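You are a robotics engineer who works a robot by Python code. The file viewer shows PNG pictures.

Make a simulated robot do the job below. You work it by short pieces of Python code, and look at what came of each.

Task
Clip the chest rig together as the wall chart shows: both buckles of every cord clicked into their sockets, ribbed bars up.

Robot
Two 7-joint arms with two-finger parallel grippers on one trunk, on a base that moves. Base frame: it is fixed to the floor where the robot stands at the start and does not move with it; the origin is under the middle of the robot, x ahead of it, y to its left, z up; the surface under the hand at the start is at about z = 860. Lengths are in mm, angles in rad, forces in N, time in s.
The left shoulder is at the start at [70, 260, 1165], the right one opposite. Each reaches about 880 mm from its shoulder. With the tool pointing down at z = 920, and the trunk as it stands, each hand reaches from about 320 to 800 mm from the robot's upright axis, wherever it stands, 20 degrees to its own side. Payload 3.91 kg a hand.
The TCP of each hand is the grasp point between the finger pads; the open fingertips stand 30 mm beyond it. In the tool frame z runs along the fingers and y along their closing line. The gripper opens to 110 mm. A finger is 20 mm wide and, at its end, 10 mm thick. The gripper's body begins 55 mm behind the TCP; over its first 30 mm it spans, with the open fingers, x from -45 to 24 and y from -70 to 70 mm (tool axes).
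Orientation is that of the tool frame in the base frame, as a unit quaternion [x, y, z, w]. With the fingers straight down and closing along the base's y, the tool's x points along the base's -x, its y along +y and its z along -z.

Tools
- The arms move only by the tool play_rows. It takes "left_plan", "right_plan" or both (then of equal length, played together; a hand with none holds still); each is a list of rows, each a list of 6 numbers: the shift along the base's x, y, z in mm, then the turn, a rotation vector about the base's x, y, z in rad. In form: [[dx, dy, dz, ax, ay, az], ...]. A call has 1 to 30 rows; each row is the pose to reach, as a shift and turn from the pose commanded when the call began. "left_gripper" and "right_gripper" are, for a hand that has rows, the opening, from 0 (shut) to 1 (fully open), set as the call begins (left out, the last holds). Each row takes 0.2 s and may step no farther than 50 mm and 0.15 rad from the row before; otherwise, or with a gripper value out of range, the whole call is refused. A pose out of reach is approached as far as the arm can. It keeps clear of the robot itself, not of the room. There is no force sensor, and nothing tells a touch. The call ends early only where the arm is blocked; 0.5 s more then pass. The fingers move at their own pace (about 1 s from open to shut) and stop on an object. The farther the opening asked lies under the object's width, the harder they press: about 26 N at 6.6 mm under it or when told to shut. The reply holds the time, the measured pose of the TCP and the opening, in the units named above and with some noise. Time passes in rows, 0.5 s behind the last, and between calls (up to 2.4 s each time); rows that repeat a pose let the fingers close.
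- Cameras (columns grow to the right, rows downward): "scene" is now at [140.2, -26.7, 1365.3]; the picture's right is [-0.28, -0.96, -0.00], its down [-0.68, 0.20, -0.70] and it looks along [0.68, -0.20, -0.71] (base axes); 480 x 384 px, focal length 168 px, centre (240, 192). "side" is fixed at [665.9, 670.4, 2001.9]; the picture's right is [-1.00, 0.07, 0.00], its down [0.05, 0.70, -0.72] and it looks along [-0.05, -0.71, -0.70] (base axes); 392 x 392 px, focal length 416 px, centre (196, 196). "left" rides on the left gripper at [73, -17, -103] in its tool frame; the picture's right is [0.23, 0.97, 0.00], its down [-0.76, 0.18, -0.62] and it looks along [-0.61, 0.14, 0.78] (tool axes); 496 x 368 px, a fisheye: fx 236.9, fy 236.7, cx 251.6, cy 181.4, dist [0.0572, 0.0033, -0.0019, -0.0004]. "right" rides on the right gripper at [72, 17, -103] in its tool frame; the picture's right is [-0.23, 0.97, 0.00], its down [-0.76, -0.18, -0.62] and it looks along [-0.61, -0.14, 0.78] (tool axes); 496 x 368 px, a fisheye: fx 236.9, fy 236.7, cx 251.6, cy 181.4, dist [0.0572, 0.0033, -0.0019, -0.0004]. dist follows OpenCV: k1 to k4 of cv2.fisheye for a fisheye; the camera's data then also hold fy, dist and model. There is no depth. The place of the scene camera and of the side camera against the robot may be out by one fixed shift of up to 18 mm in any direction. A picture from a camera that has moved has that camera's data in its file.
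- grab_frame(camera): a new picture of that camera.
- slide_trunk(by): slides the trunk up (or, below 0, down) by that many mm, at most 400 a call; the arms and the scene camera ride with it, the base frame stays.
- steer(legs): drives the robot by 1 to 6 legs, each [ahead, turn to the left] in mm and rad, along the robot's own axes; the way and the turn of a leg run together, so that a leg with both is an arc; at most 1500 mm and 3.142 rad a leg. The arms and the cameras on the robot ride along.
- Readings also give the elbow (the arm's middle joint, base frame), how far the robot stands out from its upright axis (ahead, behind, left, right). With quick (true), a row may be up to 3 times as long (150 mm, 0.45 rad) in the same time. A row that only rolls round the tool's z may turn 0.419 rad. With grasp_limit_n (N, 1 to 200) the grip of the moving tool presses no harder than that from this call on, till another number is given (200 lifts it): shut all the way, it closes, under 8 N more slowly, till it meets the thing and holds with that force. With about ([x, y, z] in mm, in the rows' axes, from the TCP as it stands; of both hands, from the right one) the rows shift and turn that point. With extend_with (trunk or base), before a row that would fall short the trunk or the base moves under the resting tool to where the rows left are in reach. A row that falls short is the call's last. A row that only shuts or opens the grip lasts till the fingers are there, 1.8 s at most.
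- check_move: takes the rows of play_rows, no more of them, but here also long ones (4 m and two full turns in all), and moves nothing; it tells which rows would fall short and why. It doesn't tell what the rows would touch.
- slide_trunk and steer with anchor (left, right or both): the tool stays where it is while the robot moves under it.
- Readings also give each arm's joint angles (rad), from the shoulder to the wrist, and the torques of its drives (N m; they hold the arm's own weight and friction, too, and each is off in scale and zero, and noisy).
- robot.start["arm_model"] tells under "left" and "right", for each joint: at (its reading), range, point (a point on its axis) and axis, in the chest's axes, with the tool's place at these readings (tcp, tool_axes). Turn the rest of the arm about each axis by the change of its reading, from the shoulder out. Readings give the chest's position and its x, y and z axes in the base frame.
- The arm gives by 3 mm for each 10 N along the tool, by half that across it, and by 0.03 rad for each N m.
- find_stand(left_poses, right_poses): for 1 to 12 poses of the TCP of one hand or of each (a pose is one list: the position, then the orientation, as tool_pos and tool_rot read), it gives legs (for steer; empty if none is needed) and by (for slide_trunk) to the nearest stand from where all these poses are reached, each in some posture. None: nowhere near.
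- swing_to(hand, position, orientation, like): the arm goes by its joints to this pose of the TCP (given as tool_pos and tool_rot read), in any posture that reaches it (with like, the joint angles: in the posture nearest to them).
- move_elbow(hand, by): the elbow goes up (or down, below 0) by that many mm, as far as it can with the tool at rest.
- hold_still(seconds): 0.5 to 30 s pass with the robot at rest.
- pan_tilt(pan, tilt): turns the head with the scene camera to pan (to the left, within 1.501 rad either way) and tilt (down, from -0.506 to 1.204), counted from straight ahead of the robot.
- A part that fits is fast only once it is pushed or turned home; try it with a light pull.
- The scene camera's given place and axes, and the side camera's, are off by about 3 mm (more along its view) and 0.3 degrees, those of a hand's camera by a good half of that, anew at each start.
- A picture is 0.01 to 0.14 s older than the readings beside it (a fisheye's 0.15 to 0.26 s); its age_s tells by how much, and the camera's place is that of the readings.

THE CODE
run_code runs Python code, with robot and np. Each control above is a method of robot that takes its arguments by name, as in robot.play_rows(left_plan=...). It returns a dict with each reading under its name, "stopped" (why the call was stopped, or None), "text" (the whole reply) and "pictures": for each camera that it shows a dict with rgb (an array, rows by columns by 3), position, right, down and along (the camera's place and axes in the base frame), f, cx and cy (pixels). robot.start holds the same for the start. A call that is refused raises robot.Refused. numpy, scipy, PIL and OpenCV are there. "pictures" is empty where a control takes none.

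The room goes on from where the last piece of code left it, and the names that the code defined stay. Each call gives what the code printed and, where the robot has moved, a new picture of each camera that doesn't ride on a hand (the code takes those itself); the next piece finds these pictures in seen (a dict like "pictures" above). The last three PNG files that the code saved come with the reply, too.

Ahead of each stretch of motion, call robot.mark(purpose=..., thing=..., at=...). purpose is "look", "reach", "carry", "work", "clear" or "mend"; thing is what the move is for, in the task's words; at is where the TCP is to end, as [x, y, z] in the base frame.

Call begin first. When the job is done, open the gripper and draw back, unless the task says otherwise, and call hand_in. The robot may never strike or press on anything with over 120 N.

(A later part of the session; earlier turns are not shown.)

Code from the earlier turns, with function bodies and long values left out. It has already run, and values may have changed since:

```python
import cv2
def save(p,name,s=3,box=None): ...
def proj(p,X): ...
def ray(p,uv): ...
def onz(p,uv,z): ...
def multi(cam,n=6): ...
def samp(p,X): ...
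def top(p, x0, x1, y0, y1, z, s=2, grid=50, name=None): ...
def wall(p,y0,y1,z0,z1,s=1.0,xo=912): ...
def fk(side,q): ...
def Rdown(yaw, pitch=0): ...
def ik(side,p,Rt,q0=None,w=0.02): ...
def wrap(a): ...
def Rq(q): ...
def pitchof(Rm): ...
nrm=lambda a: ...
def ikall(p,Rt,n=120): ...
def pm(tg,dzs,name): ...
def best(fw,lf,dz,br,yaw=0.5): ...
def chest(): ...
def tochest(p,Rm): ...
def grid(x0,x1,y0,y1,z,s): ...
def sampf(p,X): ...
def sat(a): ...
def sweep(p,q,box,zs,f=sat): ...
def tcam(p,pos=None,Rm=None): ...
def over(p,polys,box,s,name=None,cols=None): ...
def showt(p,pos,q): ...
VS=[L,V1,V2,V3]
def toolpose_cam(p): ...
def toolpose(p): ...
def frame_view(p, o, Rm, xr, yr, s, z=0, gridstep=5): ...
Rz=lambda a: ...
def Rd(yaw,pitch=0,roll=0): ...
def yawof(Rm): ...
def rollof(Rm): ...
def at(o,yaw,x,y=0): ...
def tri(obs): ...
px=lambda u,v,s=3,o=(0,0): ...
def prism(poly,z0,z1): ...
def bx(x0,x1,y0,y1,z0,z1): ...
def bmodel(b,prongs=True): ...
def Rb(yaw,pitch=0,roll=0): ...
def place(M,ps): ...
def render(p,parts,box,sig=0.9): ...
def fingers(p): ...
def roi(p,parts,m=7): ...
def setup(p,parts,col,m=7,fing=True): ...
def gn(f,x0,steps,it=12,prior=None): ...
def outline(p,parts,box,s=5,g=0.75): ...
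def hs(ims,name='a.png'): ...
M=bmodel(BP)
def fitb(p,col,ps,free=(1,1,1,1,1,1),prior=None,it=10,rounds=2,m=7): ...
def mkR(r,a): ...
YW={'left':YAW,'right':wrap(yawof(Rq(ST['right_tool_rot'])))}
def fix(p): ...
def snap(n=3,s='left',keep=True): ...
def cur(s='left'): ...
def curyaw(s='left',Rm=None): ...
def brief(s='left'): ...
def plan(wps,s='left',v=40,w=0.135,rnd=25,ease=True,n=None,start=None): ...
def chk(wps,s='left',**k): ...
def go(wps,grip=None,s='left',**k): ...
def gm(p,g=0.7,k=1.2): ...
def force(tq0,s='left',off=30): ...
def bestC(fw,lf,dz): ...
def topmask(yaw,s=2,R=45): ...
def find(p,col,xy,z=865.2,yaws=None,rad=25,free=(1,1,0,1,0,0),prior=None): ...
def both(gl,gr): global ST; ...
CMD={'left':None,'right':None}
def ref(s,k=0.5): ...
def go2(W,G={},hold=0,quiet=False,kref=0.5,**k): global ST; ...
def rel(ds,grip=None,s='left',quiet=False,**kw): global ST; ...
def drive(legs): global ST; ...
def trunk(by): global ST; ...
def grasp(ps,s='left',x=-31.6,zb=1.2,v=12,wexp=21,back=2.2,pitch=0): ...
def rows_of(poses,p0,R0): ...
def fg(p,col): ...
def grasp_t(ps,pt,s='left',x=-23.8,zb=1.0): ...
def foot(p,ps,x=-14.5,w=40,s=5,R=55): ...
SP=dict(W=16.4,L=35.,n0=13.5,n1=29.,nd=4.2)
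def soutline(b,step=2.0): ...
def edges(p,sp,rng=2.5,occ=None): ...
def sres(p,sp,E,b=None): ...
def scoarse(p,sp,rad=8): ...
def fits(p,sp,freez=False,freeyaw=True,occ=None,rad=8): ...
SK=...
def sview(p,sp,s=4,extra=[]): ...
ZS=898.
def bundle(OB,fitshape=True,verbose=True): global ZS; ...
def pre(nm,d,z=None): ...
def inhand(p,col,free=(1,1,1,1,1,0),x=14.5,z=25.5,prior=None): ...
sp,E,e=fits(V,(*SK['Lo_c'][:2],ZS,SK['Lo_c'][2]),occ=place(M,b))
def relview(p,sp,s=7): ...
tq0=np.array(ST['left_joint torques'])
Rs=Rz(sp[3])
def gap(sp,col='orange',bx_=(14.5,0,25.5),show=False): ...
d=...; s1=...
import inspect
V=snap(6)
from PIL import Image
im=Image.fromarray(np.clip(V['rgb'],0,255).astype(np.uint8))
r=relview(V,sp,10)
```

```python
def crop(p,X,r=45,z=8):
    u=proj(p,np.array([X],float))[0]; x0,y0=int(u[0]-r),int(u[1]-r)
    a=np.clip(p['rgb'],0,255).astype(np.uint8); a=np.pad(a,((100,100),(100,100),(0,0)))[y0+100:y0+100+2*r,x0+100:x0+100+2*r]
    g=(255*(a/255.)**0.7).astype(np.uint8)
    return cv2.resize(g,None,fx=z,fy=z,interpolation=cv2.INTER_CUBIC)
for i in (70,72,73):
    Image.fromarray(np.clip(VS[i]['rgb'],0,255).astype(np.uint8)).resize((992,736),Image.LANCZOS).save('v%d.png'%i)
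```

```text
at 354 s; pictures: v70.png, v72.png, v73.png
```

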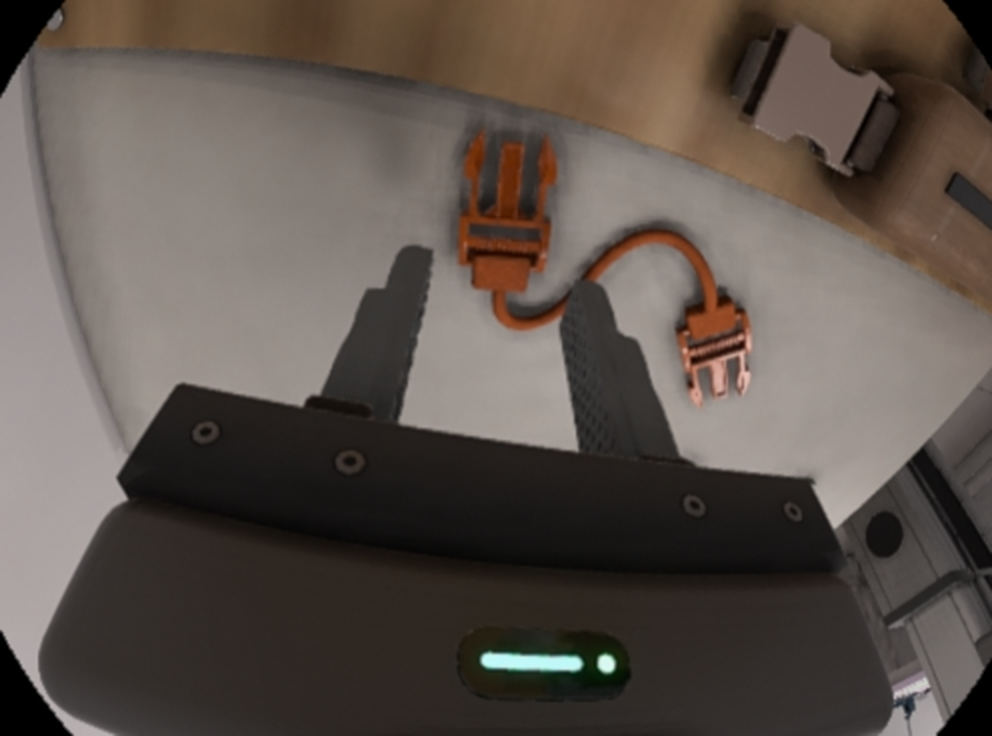

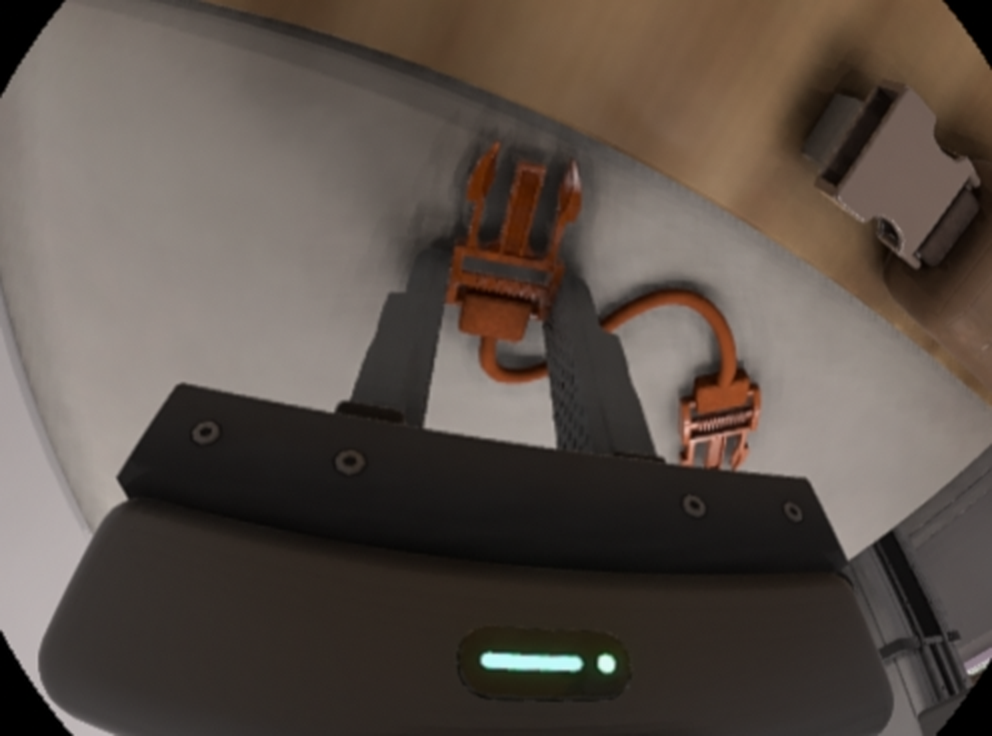

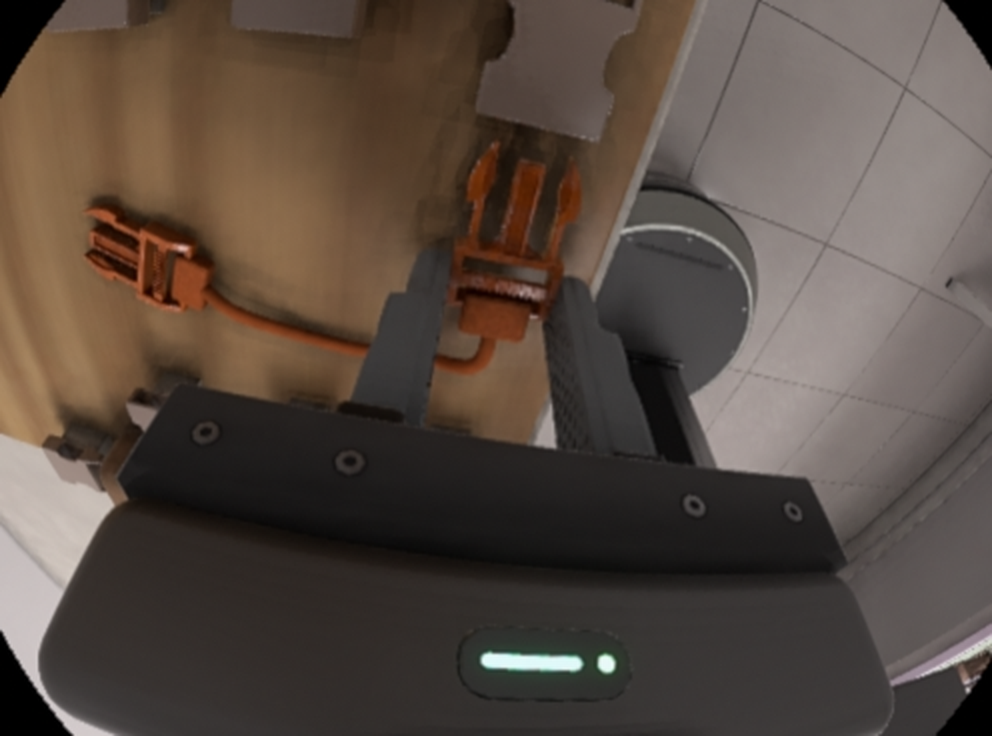

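```python
p=VS[72]
x,y,a=SK['Lr_s']; s0,E,e=fits(p,np.r_[x,y,ZS,a]); print(s0,e)
Rs_=Rz(s0[3]); Rm=np.stack([[0,0,1],Rs_[:,1],-Rs_[:,0]],1)
m=frame_view(gm(p),s0[:3],Rm,(-34,6),(-22,22),14,gridstep=5)
hs([m,crop(p,s0[:3],40,7)],'b.png')
ims=[]
for i in (72,73,75,81):
    p=VS[i]; Rm=p['R']@np.diag([1,-1,-1]); ims.append(frame_view(gm(p),p['tcp']+p['R']@[14.5,0,22.5],Rm,(-5,40),(-20,20),9,gridstep=5))
hs(ims)
```

```text
[ 614.08260439 -693.05225471  897.33348218    3.09780058] 0.409439438120949
at 354 s; pictures: b.png, a.png
```

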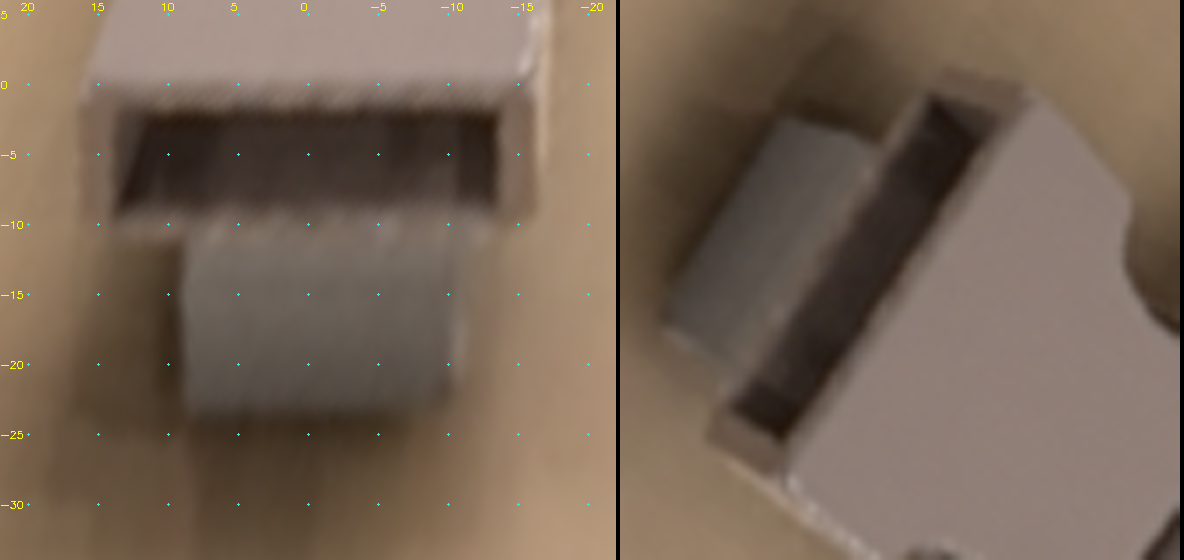

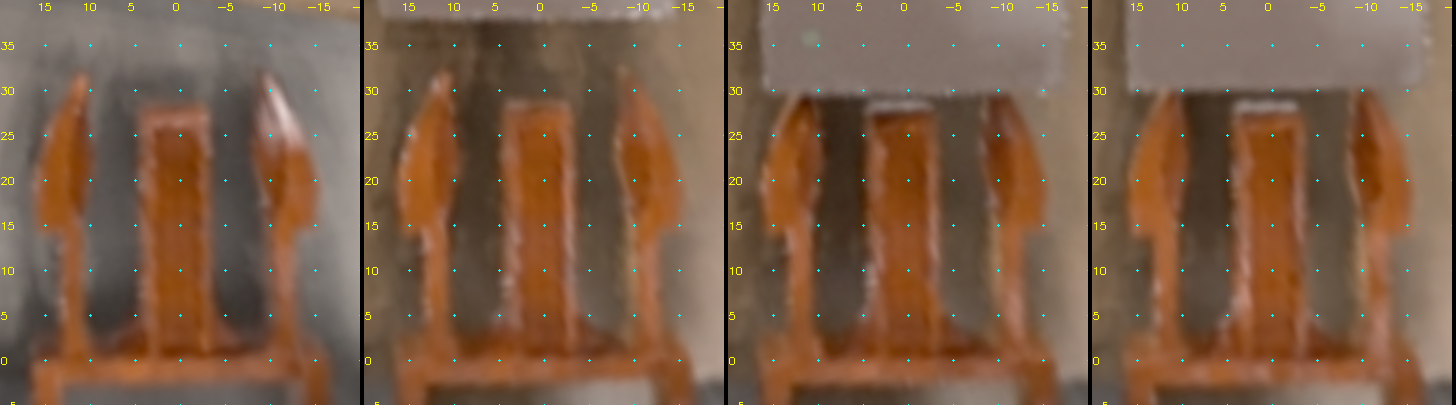

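```python
robot.mark(purpose='work',thing='orange cord buckle into the hanger socket',at=[373.5,-885,923.5])
rel([(0,0,0.5*i) for i in range(1,6)])
V,s1,d=gap(sp)
def tv(p,xr=(-5,45)): return frame_view(gm(p),p['tcp']+p['R']@[14.5,0,22.5],p['R']@np.diag([1,-1,-1]),xr,(-22,22),9,gridstep=5)
hs([tv(VS[81]),tv(V)])
```

```text
l t 355.2 [ 373.  -855.7  922. ] ypr -1.609 -0.007 -0.000 w 32.2 q [-0.73, 2.38, 0.32, 2.24, -0.78, 0.13, -0.43] 
  buckle in socket [-28.4  -0.5  -0.9] tcp z 922.0 pitch -0.007 F [1.5 1.3 4.1] cmd z 923.5
at 355 s; pictures: scene, side, a.png
```

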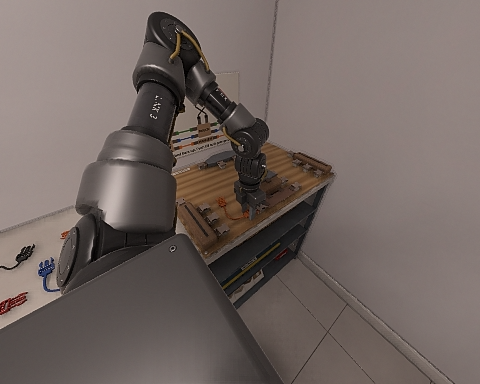

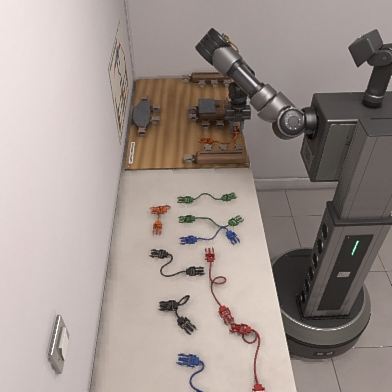

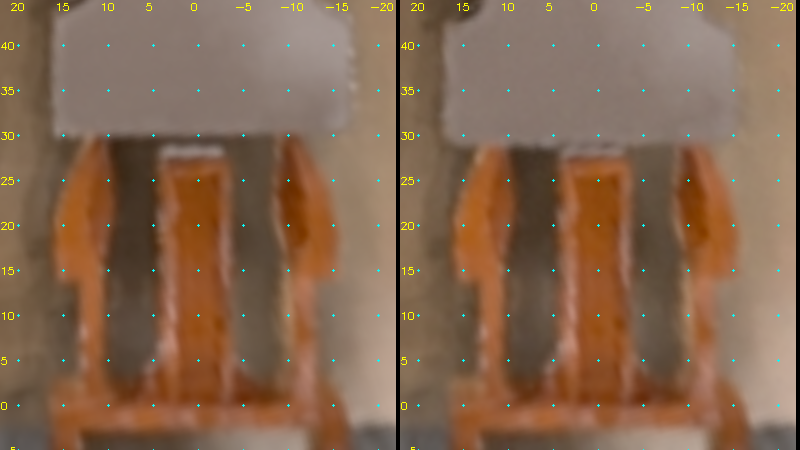

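```python
f=Rz(sp[3])[:,0]
rel([f*2+[0,0,-0.8],f*4.5+[0,0,-1.0],f*7+[0,0,-1.0]])
V,s1,d=gap(sp)
hs([tv(VS[-2]),tv(V)])
```

```text
l t 356.2 [ 372.8 -860.6  922.3] ypr -1.608 -0.009 -0.000 w 32.2 q [-0.74, 2.39, 0.32, 2.22, -0.78, 0.14, -0.43] 
  buckle in socket [-23.7   0.2  -0.7] tcp z 922.3 pitch -0.009 F [ 4.2 -0.3  3.9] cmd z 922.5
at 356 s; pictures: scene, side, a.png
```

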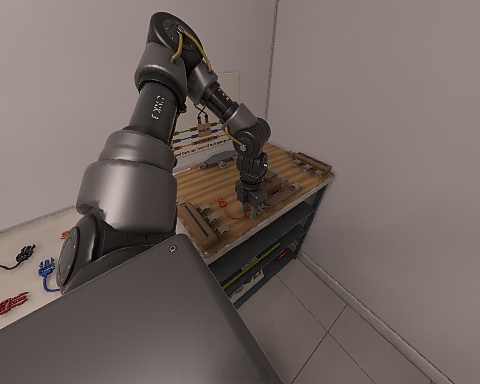

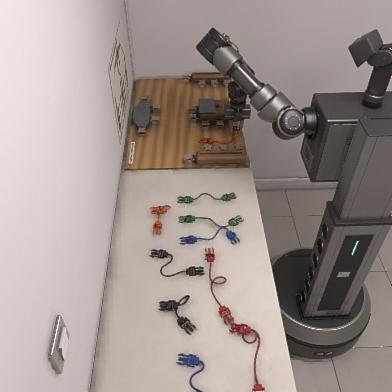

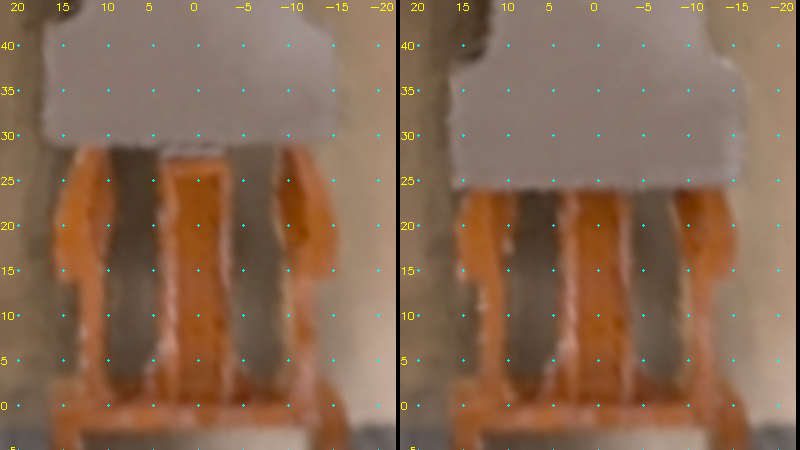

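```python
rel([f*k+[0,0,-0.3] for k in (4,9,14,18,21.5,24,26)])
V,s1,d=gap(sp)
hs([tv(VS[-2]),tv(V)])
```

```text
l t 358.0 [ 371.9 -884.1  919.3] ypr -1.608 -0.013 0.002 w 32.3 q [-0.8, 2.38, 0.4, 2.13, -0.83, 0.19, -0.47] 
  buckle in socket [ 1.   0.3 -3.7] tcp z 919.3 pitch -0.013 F [10.2  0.9  8.4] cmd z 922.2
at 358 s; pictures: scene, side, a.png
```

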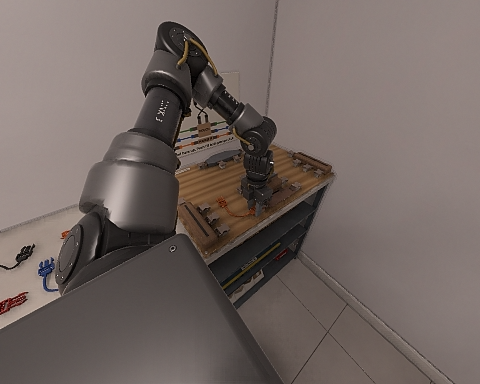

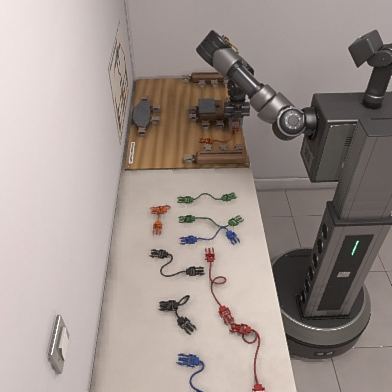

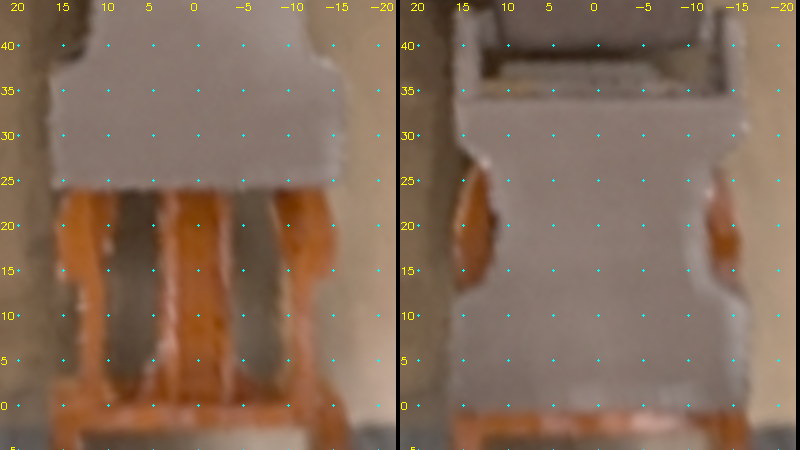

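```python
rel([-f*4+[0,0,-2.5],-f*8+[0,0,-3.2]])
V,s1,d=gap(sp)
hs([tv(VS[-2]),tv(V)])
for i in range(72,84):
    p=VS[i]; p['wood']=i>72
    if i<83:
        ps0=np.r_[p['tcp']+p['R']@[14.5,0,25.5],yawof(p['R']),pitchof(p['R']),0]
        if i<74:
            ps,e,box=fitb(p,'orange',[ps0],free=(1,1,1,1,1,0)); ps=ps[0]
            tip=ps[:3]+Rb(*ps[3:])@[28,0,0]
            print(i,(p['R'].T@(ps[:3]-p['tcp'])).round(2),'tip',(p['R'].T@(tip-p['tcp'])).round(2),'pitch %.3f'%(ps[4]-pitchof(p['R'])),e)
```

```text
l t 358.7 [ 372.  -883.5  918.9] ypr -1.606 0.004 -0.000 w 32.2 q [-0.79, 2.37, 0.4, 2.15, -0.83, 0.16, -0.46] 
  buckle in socket [ 0.9  0.1 -3.9] tcp z 918.9 pitch 0.004 F [-4.4 -2.3  2.8] cmd z 919.0
72 [14.09  0.1  26.66] tip [42.07 -0.26 27.85] pitch -0.042 0.037717488
73 [13.8   0.29 27.34] tip [41.78  0.   28.27] pitch -0.033 0.080275305
at 359 s; pictures: scene, side, a.png
```

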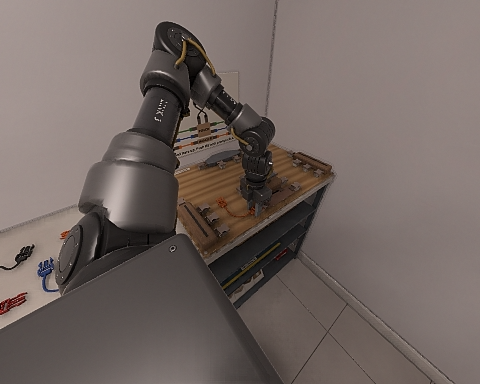

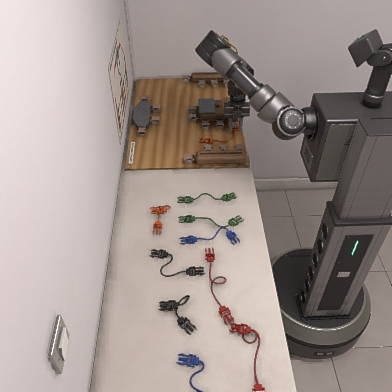

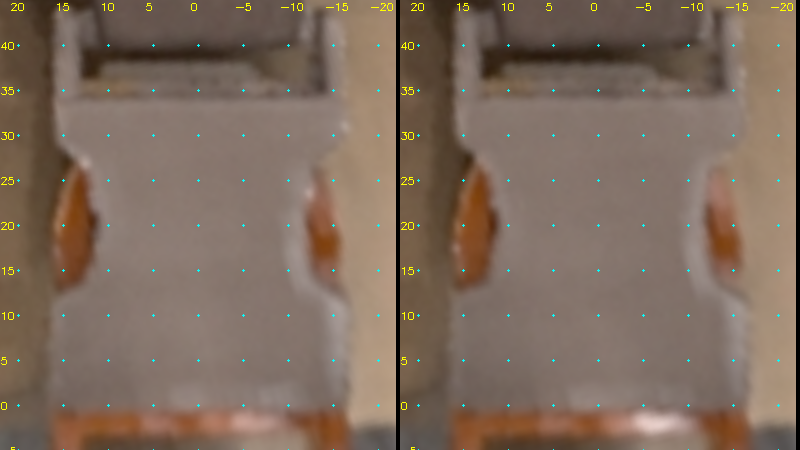

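```python
for i in range(73,len(VS)):
    p=VS[i]; b=np.r_[p['tcp']+p['R']@[14.5,0,25.5],yawof(p['R']),pitchof(p['R']),0]
    s1,E,e=fits(p,sp,freez=True,rad=4,occ=place(M,b)); print(i,s1.round(3),round(e,2),E[0].sum())
ps=find(V,'orange',(505,-835),z=873.3,yaws=(-0.7,0.7))
g=at(ps,ps[3],-14.5); print(g)
p0=cur('left')[0]
robot.mark(purpose='clear',thing='orange cord buckle in the hanger socket',at=[p0[0],p0[1],950])
rel([f*4],grip=42,quiet=True)
robot.mark(purpose='reach',thing='other buckle of the orange cord',at=[g[0],g[1],899.5])
go([(p0[0],p0[1]+2,950,YW['left']),(g[0]-10,g[1],955,ps[3]-0.25),(*g,925,ps[3])],rnd=20)
V=snap(3); V['wood']=True
ps=find(V,'orange',ps[:2],z=873.3,yaws=(ps[3]-0.3,ps[3]+0.3),rad=10)
ps2,e,_=fitb(V,'orange',[ps],free=(1,1,1,1,1,1)); print(ps2.round(3),e)
hs([np.clip(V['rgb'],0,255).astype(np.uint8),foot(V,ps)])
```

```text
73 [ 371.506 -896.704  898.037   -1.603] 0.14 37
74 [ 371.885 -898.367  897.412   -1.606] 0.19 43
75 [ 371.906 -898.367  897.572   -1.607] 0.14 43
76 [ 370.972 -897.79   898.039   -1.611] 0.12 42
77 [ 371.227 -897.704  897.994   -1.612] 0.11 43
78 [ 371.442 -897.533  898.207   -1.616] 0.25 42
79 [ 372.062 -898.201  899.192   -1.608] 0.17 43
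80 [ 372.084 -898.194  898.364   -1.61 ] 0.24 43
81 [ 372.053 -898.181  898.699   -1.612] 0.2 43
82 [ 372.183 -898.382  897.561   -1.615] 0.16 40
83 [ 371.387 -898.624  898.563   -1.613] 0.21 38
84 [ 371.306 -897.432  898.187   -1.606] 0.1 24
85 [ 371.557 -897.251  897.625   -1.61 ] 0.09 23
fit [510.653, -824.056, 873.3, -0.26, 0.0, 0.0] err 0.036
[ 496.64231502 -820.32234156]
l t 362.3 [ 496.3 -820.   924.8] ypr -0.260 -0.006 0.001 w 42.4 q [-0.44, 2.0, 0.13, 2.12, -1.07, 0.16, 0.48] 
fit [506.184, -827.784, 873.3, -0.191, 0.0, 0.0] err 0.034
[[ 5.07665e+02 -8.27772e+02  8.76781e+02 -1.88000e-01  5.00000e-03
   9.40000e-02]] 0.02353923
at 362 s; pictures: scene, side, a.png
```

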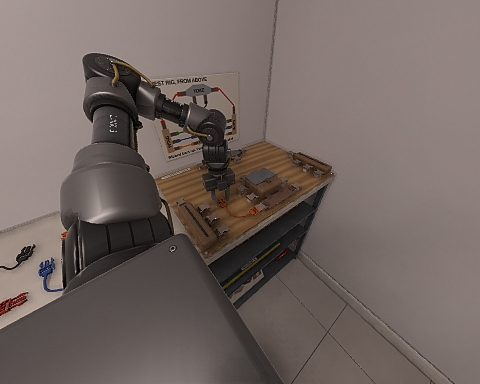

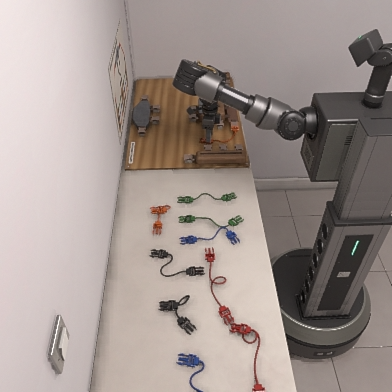

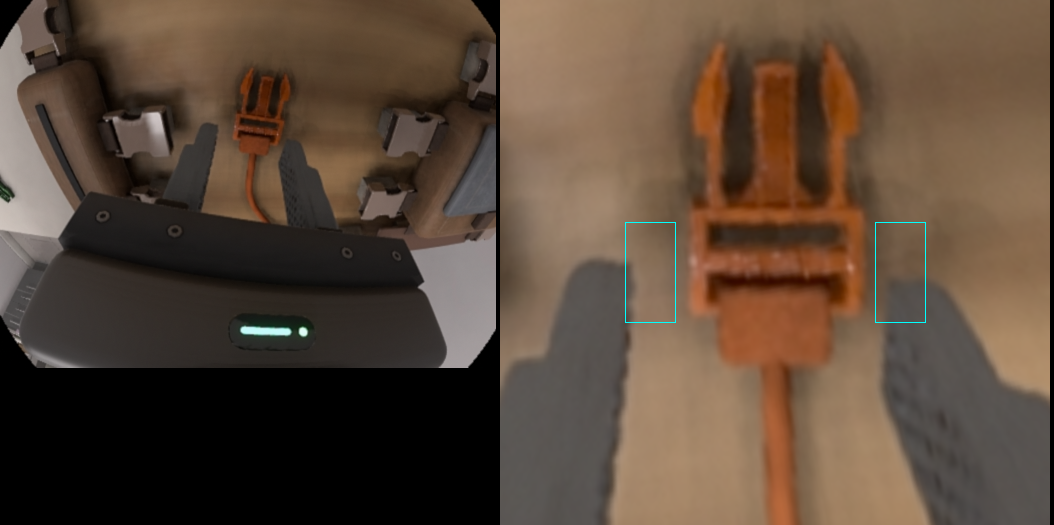

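```python
def fitm(Ps,col,ps,free=(1,1,1,1,1,1),rounds=3,prior=None):
    ps=np.array(ps,float)
    for r in range(rounds):
        S_=[setup(p,place(M,ps),col,7) for p in Ps]
        f=lambda x:np.concatenate([((render(p,place(M,x),s[0])-s[1])*s[2]).ravel() for p,s in zip(Ps,S_)])
        ps,e=gn(f,ps,np.array([.3,.3,.8,.01,.03,.03])*free,prior=prior)
    return ps,e/sum(s[2].sum() for s in S_)
for k in (-2,-3,-4):
    VS[k]['wood']=True
    q,e=fitm([VS[k],V],'orange',ps2[0]); print(q.round(3),e)
for i in (70,71):
    q=find(VS[i],'orange',(671,-620),yaws=(-1.7,-1.2)); q,e,_=fitb(VS[i],'orange',[q]); print(q.round(3),e)
for nm in ('Lg_s','Lb_s','Lg_c','Lb_c'):
    x,y,a=SK[nm]; s1,E,e=fits(V,np.r_[x,y,898,a],freez=True); print(nm,s1.round(3),round(e,2),E[0].sum())
```

```text
[ 5.07841e+02 -8.27642e+02  8.77384e+02 -1.96000e-01 -5.20000e-02
  7.80000e-02] 0.031968646
[ 5.07874e+02 -8.27657e+02  8.77387e+02 -1.96000e-01 -5.10000e-02
  7.90000e-02] 0.031194812
[ 5.08245e+02 -8.27793e+02  8.77265e+02 -2.04000e-01 -9.70000e-02
 -1.00000e-03] 0.050178066
fit [673.334, -618.811, 865.2, -1.431, 0.0, 0.0] err 0.021
[[ 6.73235e+02 -6.18465e+02  8.64171e+02 -1.43000e+00 -1.90000e-02
  -2.30000e-02]] 0.020268543
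fit [673.337, -618.817, 865.2, -1.43, 0.0, 0.0] err 0.021
[[ 6.73238e+02 -6.18455e+02  8.64129e+02 -1.43000e+00 -2.10000e-02
  -2.10000e-02]] 0.020515364
Lg_s [ 505.261 -765.755  895.624    1.546] 0.16 48
numpy/_core/fromnumeric.py:3860: RuntimeWarning: Mean of empty slice.
  return _methods._mean(a, axis=axis, dtype=dtype,
numpy/_core/_methods.py:144: RuntimeWarning: invalid value encountered in scalar divide
  ret = ret.dtype.type(ret / rcount)
Lb_s [ 442.699 -758.166  898.       1.524] nan 0
Lg_c [ 502.829 -916.466  896.95    -1.583] 0.15 51
Lb_c [ 437.222 -914.394  897.366   -1.594] 0.08 51
at 362 s; pictures: none, as the robot has not moved
```

```python
ZB=877.2; ZC=893.2; ZS=897.8
ps=np.array([507.85,-827.65,ZB,-0.195,0,0])
grasp(ps,x=-14.5,wexp=32.2,back=0,v=14)
V0=snap(3); V0['wood']=True
def held(V,col):
    ps0=np.r_[V['tcp']+V['R']@[14.3,0,26.5],yawof(V['R']),pitchof(V['R'])-0.04,0]
    ps,e,box=fitb(V,col,[ps0],free=(1,1,1,1,1,0)); ps=ps[0]
    T=lambda x:V['R'].T@(ps[:3]+Rb(*ps[3:])@[x,0,0]-V['tcp'])
    H=dict(o=T(0),tip=T(28),pad=T(-12),dy=wrap(ps[3]-yawof(V['R'])),dp=ps[4]-pitchof(V['R']),e=e,ps=ps)
    print('  held o',H['o'].round(2),'tip',H['tip'].round(2),'dyaw %.3f pitch %.3f err %.3f'%(H['dy'],H['dp'],e)); return H
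H0=held(V0,'orange')
def pre(nm,d=53,z=921):
    x,y,a=SK[nm]; a=YW['left']+wrap(a-YW['left']); return (*at((x,y),a,-d),z,a)
P=pre('Lo_s',54,ZC+H0['tip'][2]); print(P)
robot.mark(purpose='carry',thing='other buckle of the orange cord',at=list(P[:3]))
p0=cur('left')[0]
go([(p0[0]-6,p0[1],928,-0.15),(430,-826,934,0.7),(P[0]+6,P[1]-3,927,P[3]-0.08),P],rnd=20,v=30)
V=snap(4); V['wood']=True
H=held(V,'orange')
x,y,a=SK['Lo_s']; s1,E,e=fits(V,np.r_[x,y,ZS,a],freez=True,occ=place(M,H['ps'])); print(s1.round(3),e,E[0].sum(),V['tcp'],CMD['left'][0])
hs([np.clip(V['rgb'],0,255).astype(np.uint8),tv(V,(-25,60))])
```

```text
l t 364.4 [ 493.8 -825.4  902.4] ypr -0.199 0.005 0.002 w 32.2 q [-0.55, 2.01, 0.16, 2.1, -1.02, 0.11, 0.55] 
  held o [14.29  0.26 25.68] tip [42.29  0.4  25.7 ] dyaw -0.005 pitch -0.001 err 0.052
(np.float64(370.8445440432878), np.float64(-817.7538662361026), np.float64(918.9020138971741), np.float64(1.5267400819410128))
l t 367.9 [ 370.1 -817.9  920.8] ypr 1.526 -0.002 -0.002 w 32.3 q [-0.73, 2.26, 0.4, 2.38, -0.92, 0.05, 2.76] 
  held o [14.24  0.38 25.62] tip [42.22  0.99 26.19] dyaw -0.022 pitch -0.020 err 0.020
[ 375.729 -765.02   898.29     1.548] 0.20241186824835447 37 [ 370.07517616 -817.87208943  920.78639134] [ 370.84454404 -817.75386624  918.9020139 ]
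at 368 s; pictures: scene, side, a.png
```

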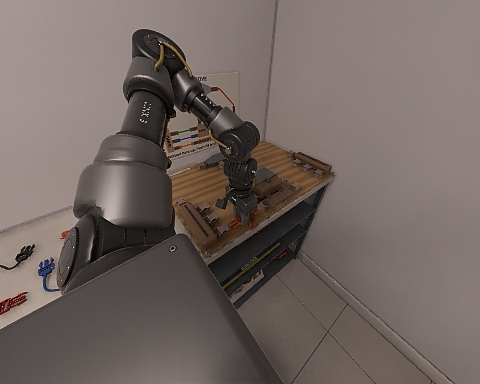

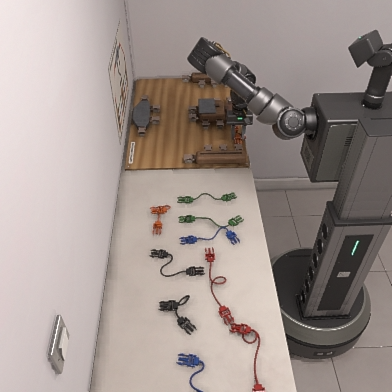

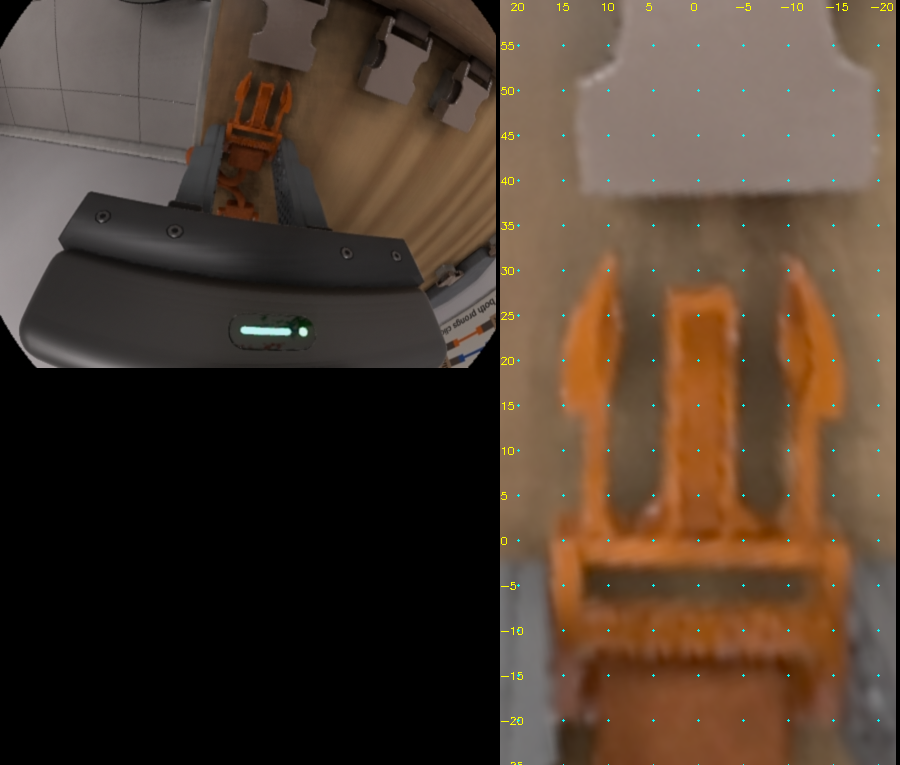

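```python
def state(V,H,s1):
    # tip point (28 mm ahead of the frame face) in the socket frame, z against the mouth centre
    tip=V['tcp']+V['R']@H['tip']; d=Rz(s1[3]).T@(tip-np.r_[s1[:2],s1[2]-DZ]); return d
DZ=898.1-893.2
def enter(V,H,s1,depth=3.5,yaw=None,dz=0):
    a=s1[3] if yaw is None else yaw; Rs=Rz(a); d=state(V,H,s1)
    dy=wrap(a-(yawof(V['R'])+H['dy'])); r=V['R']@H['tip']; turn=Rz(dy)@r-r
    lat=Rs@[0,-d[1],-d[2]+dz]-turn; fw=(depth-3)-d[0]; f=Rs[:,0]
    print('  tip in socket',d.round(2),'dyaw %.3f'%dy)
    a1=max(0,min(fw-depth-1.5,fw*0.45))
    ks=[(0.7,a1*0.5),(1,a1),(1,(a1+fw)/2),(1,fw)]
    rel([np.r_[lat*k+f*x,0,0,dy*k] for k,x in ks],quiet=True)
def look(sp,H,n=3):
    V=snap(n); V['wood']=True
    b=np.r_[V['tcp']+V['R']@H['o'],yawof(V['R'])+H['dy'],pitchof(V['R'])+H['dp'],0]
    s1,E,e=fits(V,sp,rad=4,occ=place(M,b),freez=True,freeyaw=False)
    d=state(V,H,s1); print('  tip in socket',d.round(2),'face at %.1f'%(d[0]-28),'tcp z %.1f cmd %.1f pitch %.3f sz %.1f'%(V['tcp'][2],CMD['left'][0][2],pitchof(V['R']),s1[2]),'F',(force(tq0)@Rz(sp[3])).round(1),'e %.2f'%e); return V,s1,d
tq0=np.array(V['tq']); sp=s1.copy(); sp[3]=1.541
robot.mark(purpose='work',thing='orange cord buckle into the left strap socket',at=[*at(sp,sp[3],-14.3),919])
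enter(V,H,sp)
V,s1,d=look(sp,H)
hs([tv(VS[-2]),tv(V)])
```

```text
tip in socket [-10.84   2.5    1.12] dyaw 0.037
  tip in socket [-2.6  0.2 -0.3] face at -30.6 tcp z 918.6 cmd 917.8 pitch -0.006 sz 897.3 F [5.2 1.3 0.4] e 0.12
at 369 s; pictures: scene, side, a.png
```

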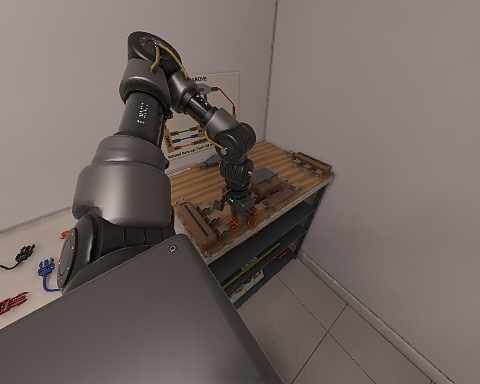

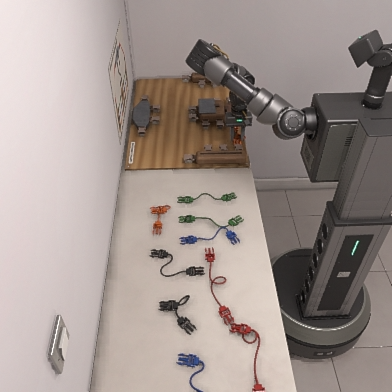

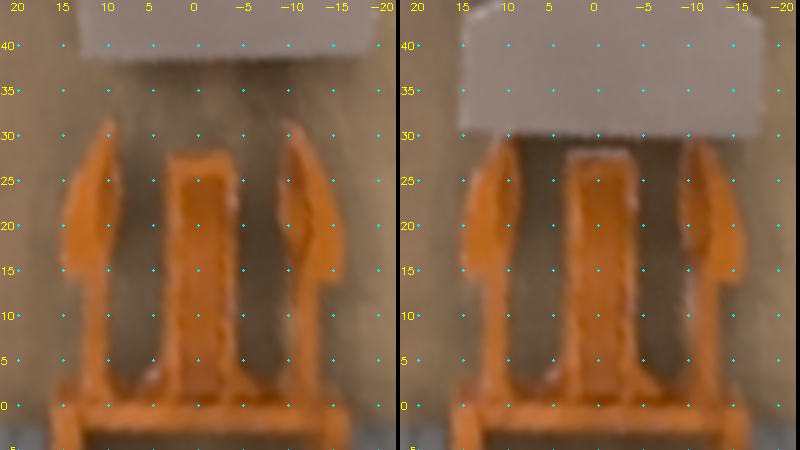

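```python
rel([(0,0,0.8),(0,0,1.6),(0,0,2.2)],quiet=True)
V,s1,d=look(sp,H)
hs([tv(VS[-2]),tv(V)])
```

```text
tip in socket [-2.17  0.22  0.41] face at -30.2 tcp z 919.1 cmd 920.0 pitch -0.009 sz 897.0 F [4.9 1.  0.8] e 0.18
at 370 s; pictures: scene, side, a.png
```

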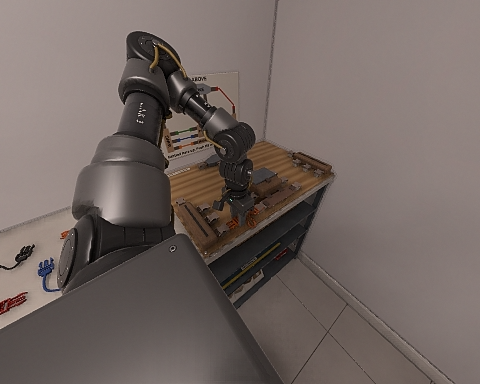

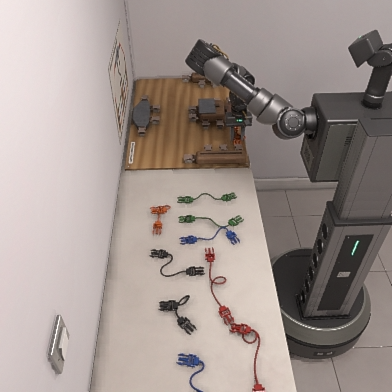

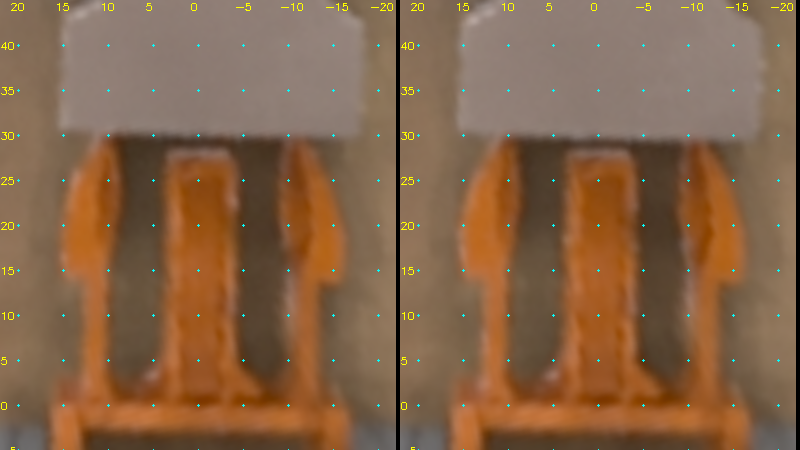

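```python
rel([(0,0,0.7),(0,0,1.4)],quiet=True)
V,s1,d=look(sp,H)
hs([tv(VS[-2]),tv(V)])
```

```text
tip in socket [-2.04  0.72  1.31] face at -30.0 tcp z 921.8 cmd 921.4 pitch -0.009 sz 898.9 F [ 5.3 -0.3  2.7] e 0.14
at 370 s; pictures: scene, side, a.png
```

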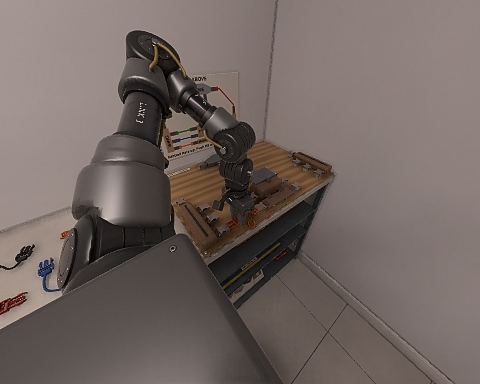

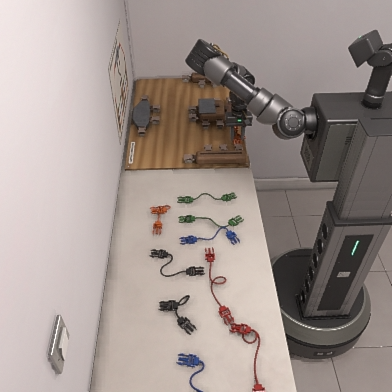

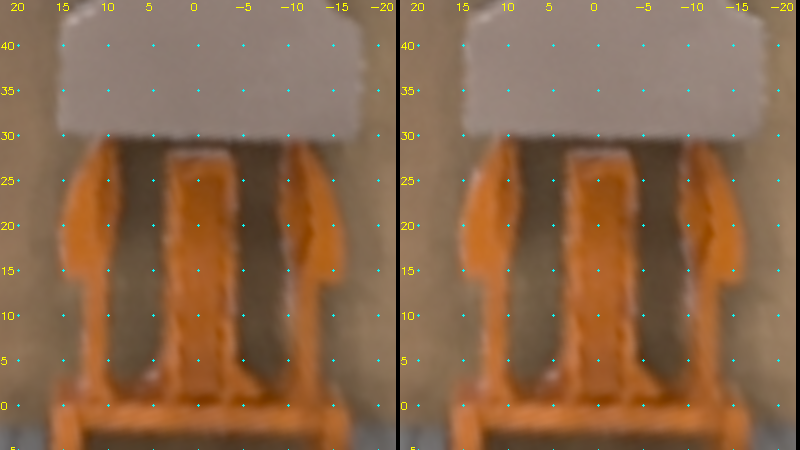

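```python
n=len(VS); print(n)
for i in (72,73,n-5,n-4):
    p=VS[i]; ps0=np.r_[p['tcp']+p['R']@[14.3,0,26.5],yawof(p['R']),pitchof(p['R'])-0.04,0]
    ps,e,box=fitb(p,'orange',[ps0],rounds=3); ps=ps[0]
    T=lambda x:p['R'].T@(ps[:3]+Rb(*ps[3:])@[x,0,0]-p['tcp'])
    print(i,T(0).round(2),T(28).round(2),'dyaw %.3f pitch %.3f roll %.3f e %.3f'%(wrap(ps[3]-yawof(p['R'])),ps[4]-pitchof(p['R']),ps[5]-rollof(p['R']),e))
def tv2(p,z=25.5): return frame_view(gm(p),p['tcp']+p['R']@[14.5,0,z],p['R']@np.diag([1,-1,-1]),(-35,36),(-20,20),12,gridstep=5)
V=snap(8); V['wood']=True
hs([tv2(VS[81]),tv2(VS[n-4]),tv2(V)])
```

```text
92
72 [14.07  0.1  26.7 ] [42.04 -0.29 27.85] dyaw 0.014 pitch -0.041 roll -0.041 e 0.037
73 [13.73  0.29 27.34] [41.7  -0.07 28.68] dyaw 0.013 pitch -0.048 roll -0.142 e 0.076
87 [14.5   0.32 25.35] [42.5   0.46 25.49] dyaw -0.005 pitch -0.005 roll 0.144 e 0.042
88 [14.31  0.38 25.48] [42.29  0.97 25.98] dyaw -0.021 pitch -0.018 roll 0.026 e 0.020
at 370 s; pictures: a.png
```

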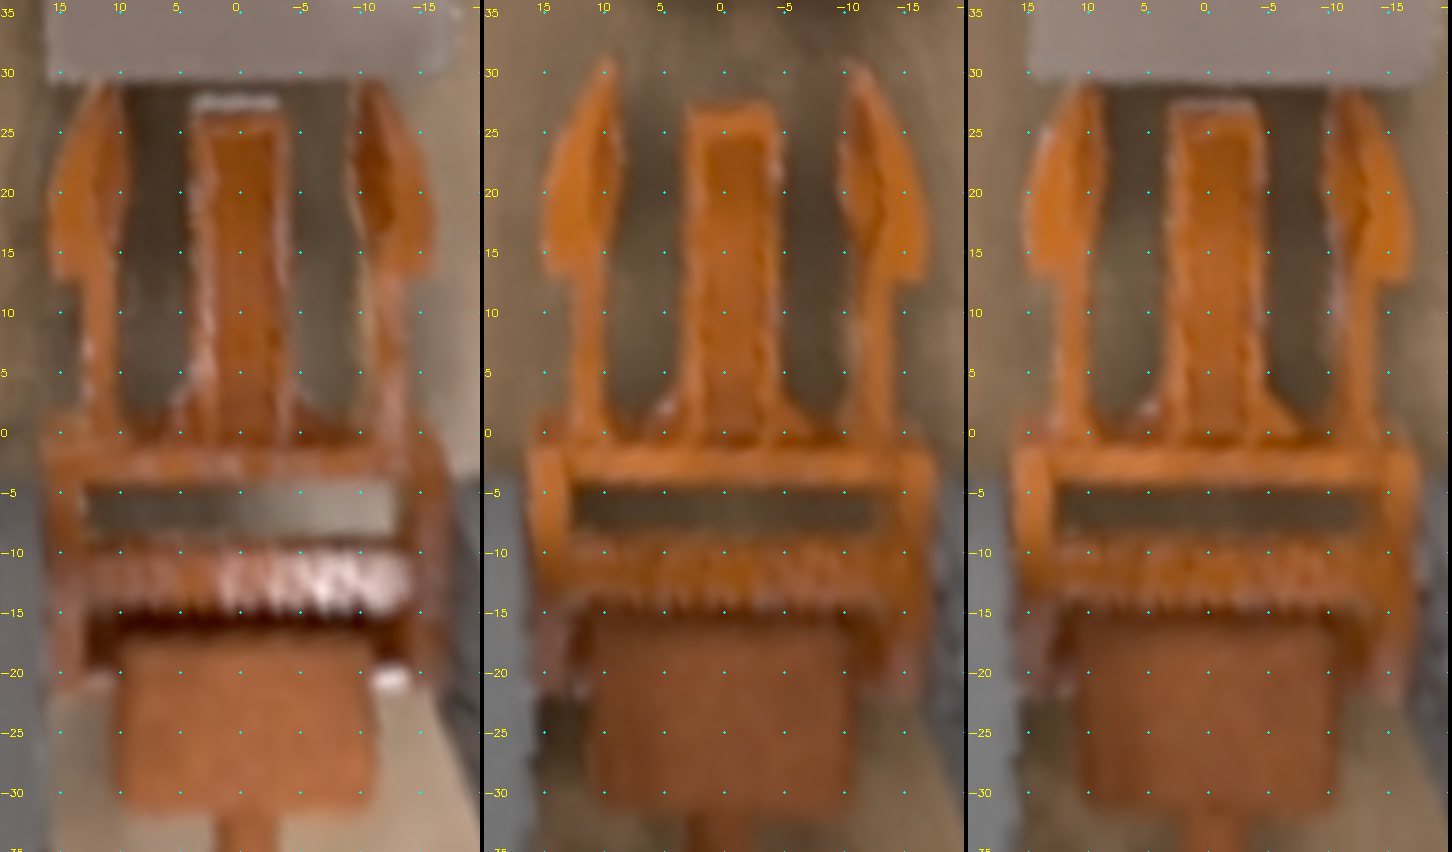

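```python
b=np.array([507.85,-827.65,877.3]); Rm=Rz(-0.195)
ims=[]
for i in (81,73):
    p=VS[i]; c=b+Rm@[5,0,0]; v=nrm(c-p['position']); xr=nrm(Rm[:,0]-v*(Rm[:,0]@v)); Rv=np.stack([xr,np.cross(-v,xr),-v],1); print(v@Rm)
    ims.append(frame_view(gm(p),c,Rv,(-35,32),(-22,22),12,gridstep=0))
for i in range(44,70):
    p=VS[i]; print(i,p['side'],p['tcp'].round(0),round(p['w'],1),end=' | ')
hs(ims)
th=[cv2.putText(np.ascontiguousarray(cv2.resize(np.clip(VS[i]['rgb'],0,255).astype(np.uint8),(248,184),interpolation=cv2.INTER_AREA)),str(i),(5,20),0,0.6,(255,255,0),2) for i in range(0,70)]
Image.fromarray(np.vstack([np.hstack(th[7*r:7*r+7]) for r in range(10)])).save('b.png')
```

```text
[ 0.4817242   0.56418242 -0.67055201]
[ 0.50984082  0.52684343 -0.68007231]
44 left [ 675. -240.  898.] 21.0 | 45 right [ 675. -598.  899.] 20.9 | 46 left [ 675. -240.  898.] 21.0 | 47 right [ 675. -598.  899.] 20.9 | 48 left [ 564. -307.  919.] 29.9 | 49 right [ 563. -412.  921.] 29.9 | 50 left [ 560. -201. 1111.] 20.9 | 51 right [ 560. -598. 1113.] 20.8 | 52 left [ 560. -202. 1111.] 20.9 | 53 right [ 560. -598. 1113.] 20.8 | 54 left [ 538. -100.  921.] 29.9 | 55 right [ 640. -127.  921.] 30.0 | 56 left [ 549.  259. 1261.] 21.0 | 57 right [ 540. -450. 1260.] 21.1 | 58 left [702. 125. 920.] 29.8 | 59 right [700.  18. 920.] 30.0 | 60 left [ 591.  259. 1112.] 21.2 | 61 right [ 590. -125. 1112.] 0.0 | 62 left [ 591.  259. 1112.] 21.2 | 63 right [547. 212. 926.] 33.9 | 64 left [ 636.   86. 1111.] 20.9 | 65 right [ 620. -301. 1109.] 20.9 | 66 left [793. -81. 919.] 30.2 | 67 right [ 776. -182.  919.] 30.1 | 68 left [ 591.  152. 1154.] 20.9 | 69 right [ 590. -321. 1155.] 20.9 |
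at 370 s; pictures: a.png, b.png
```

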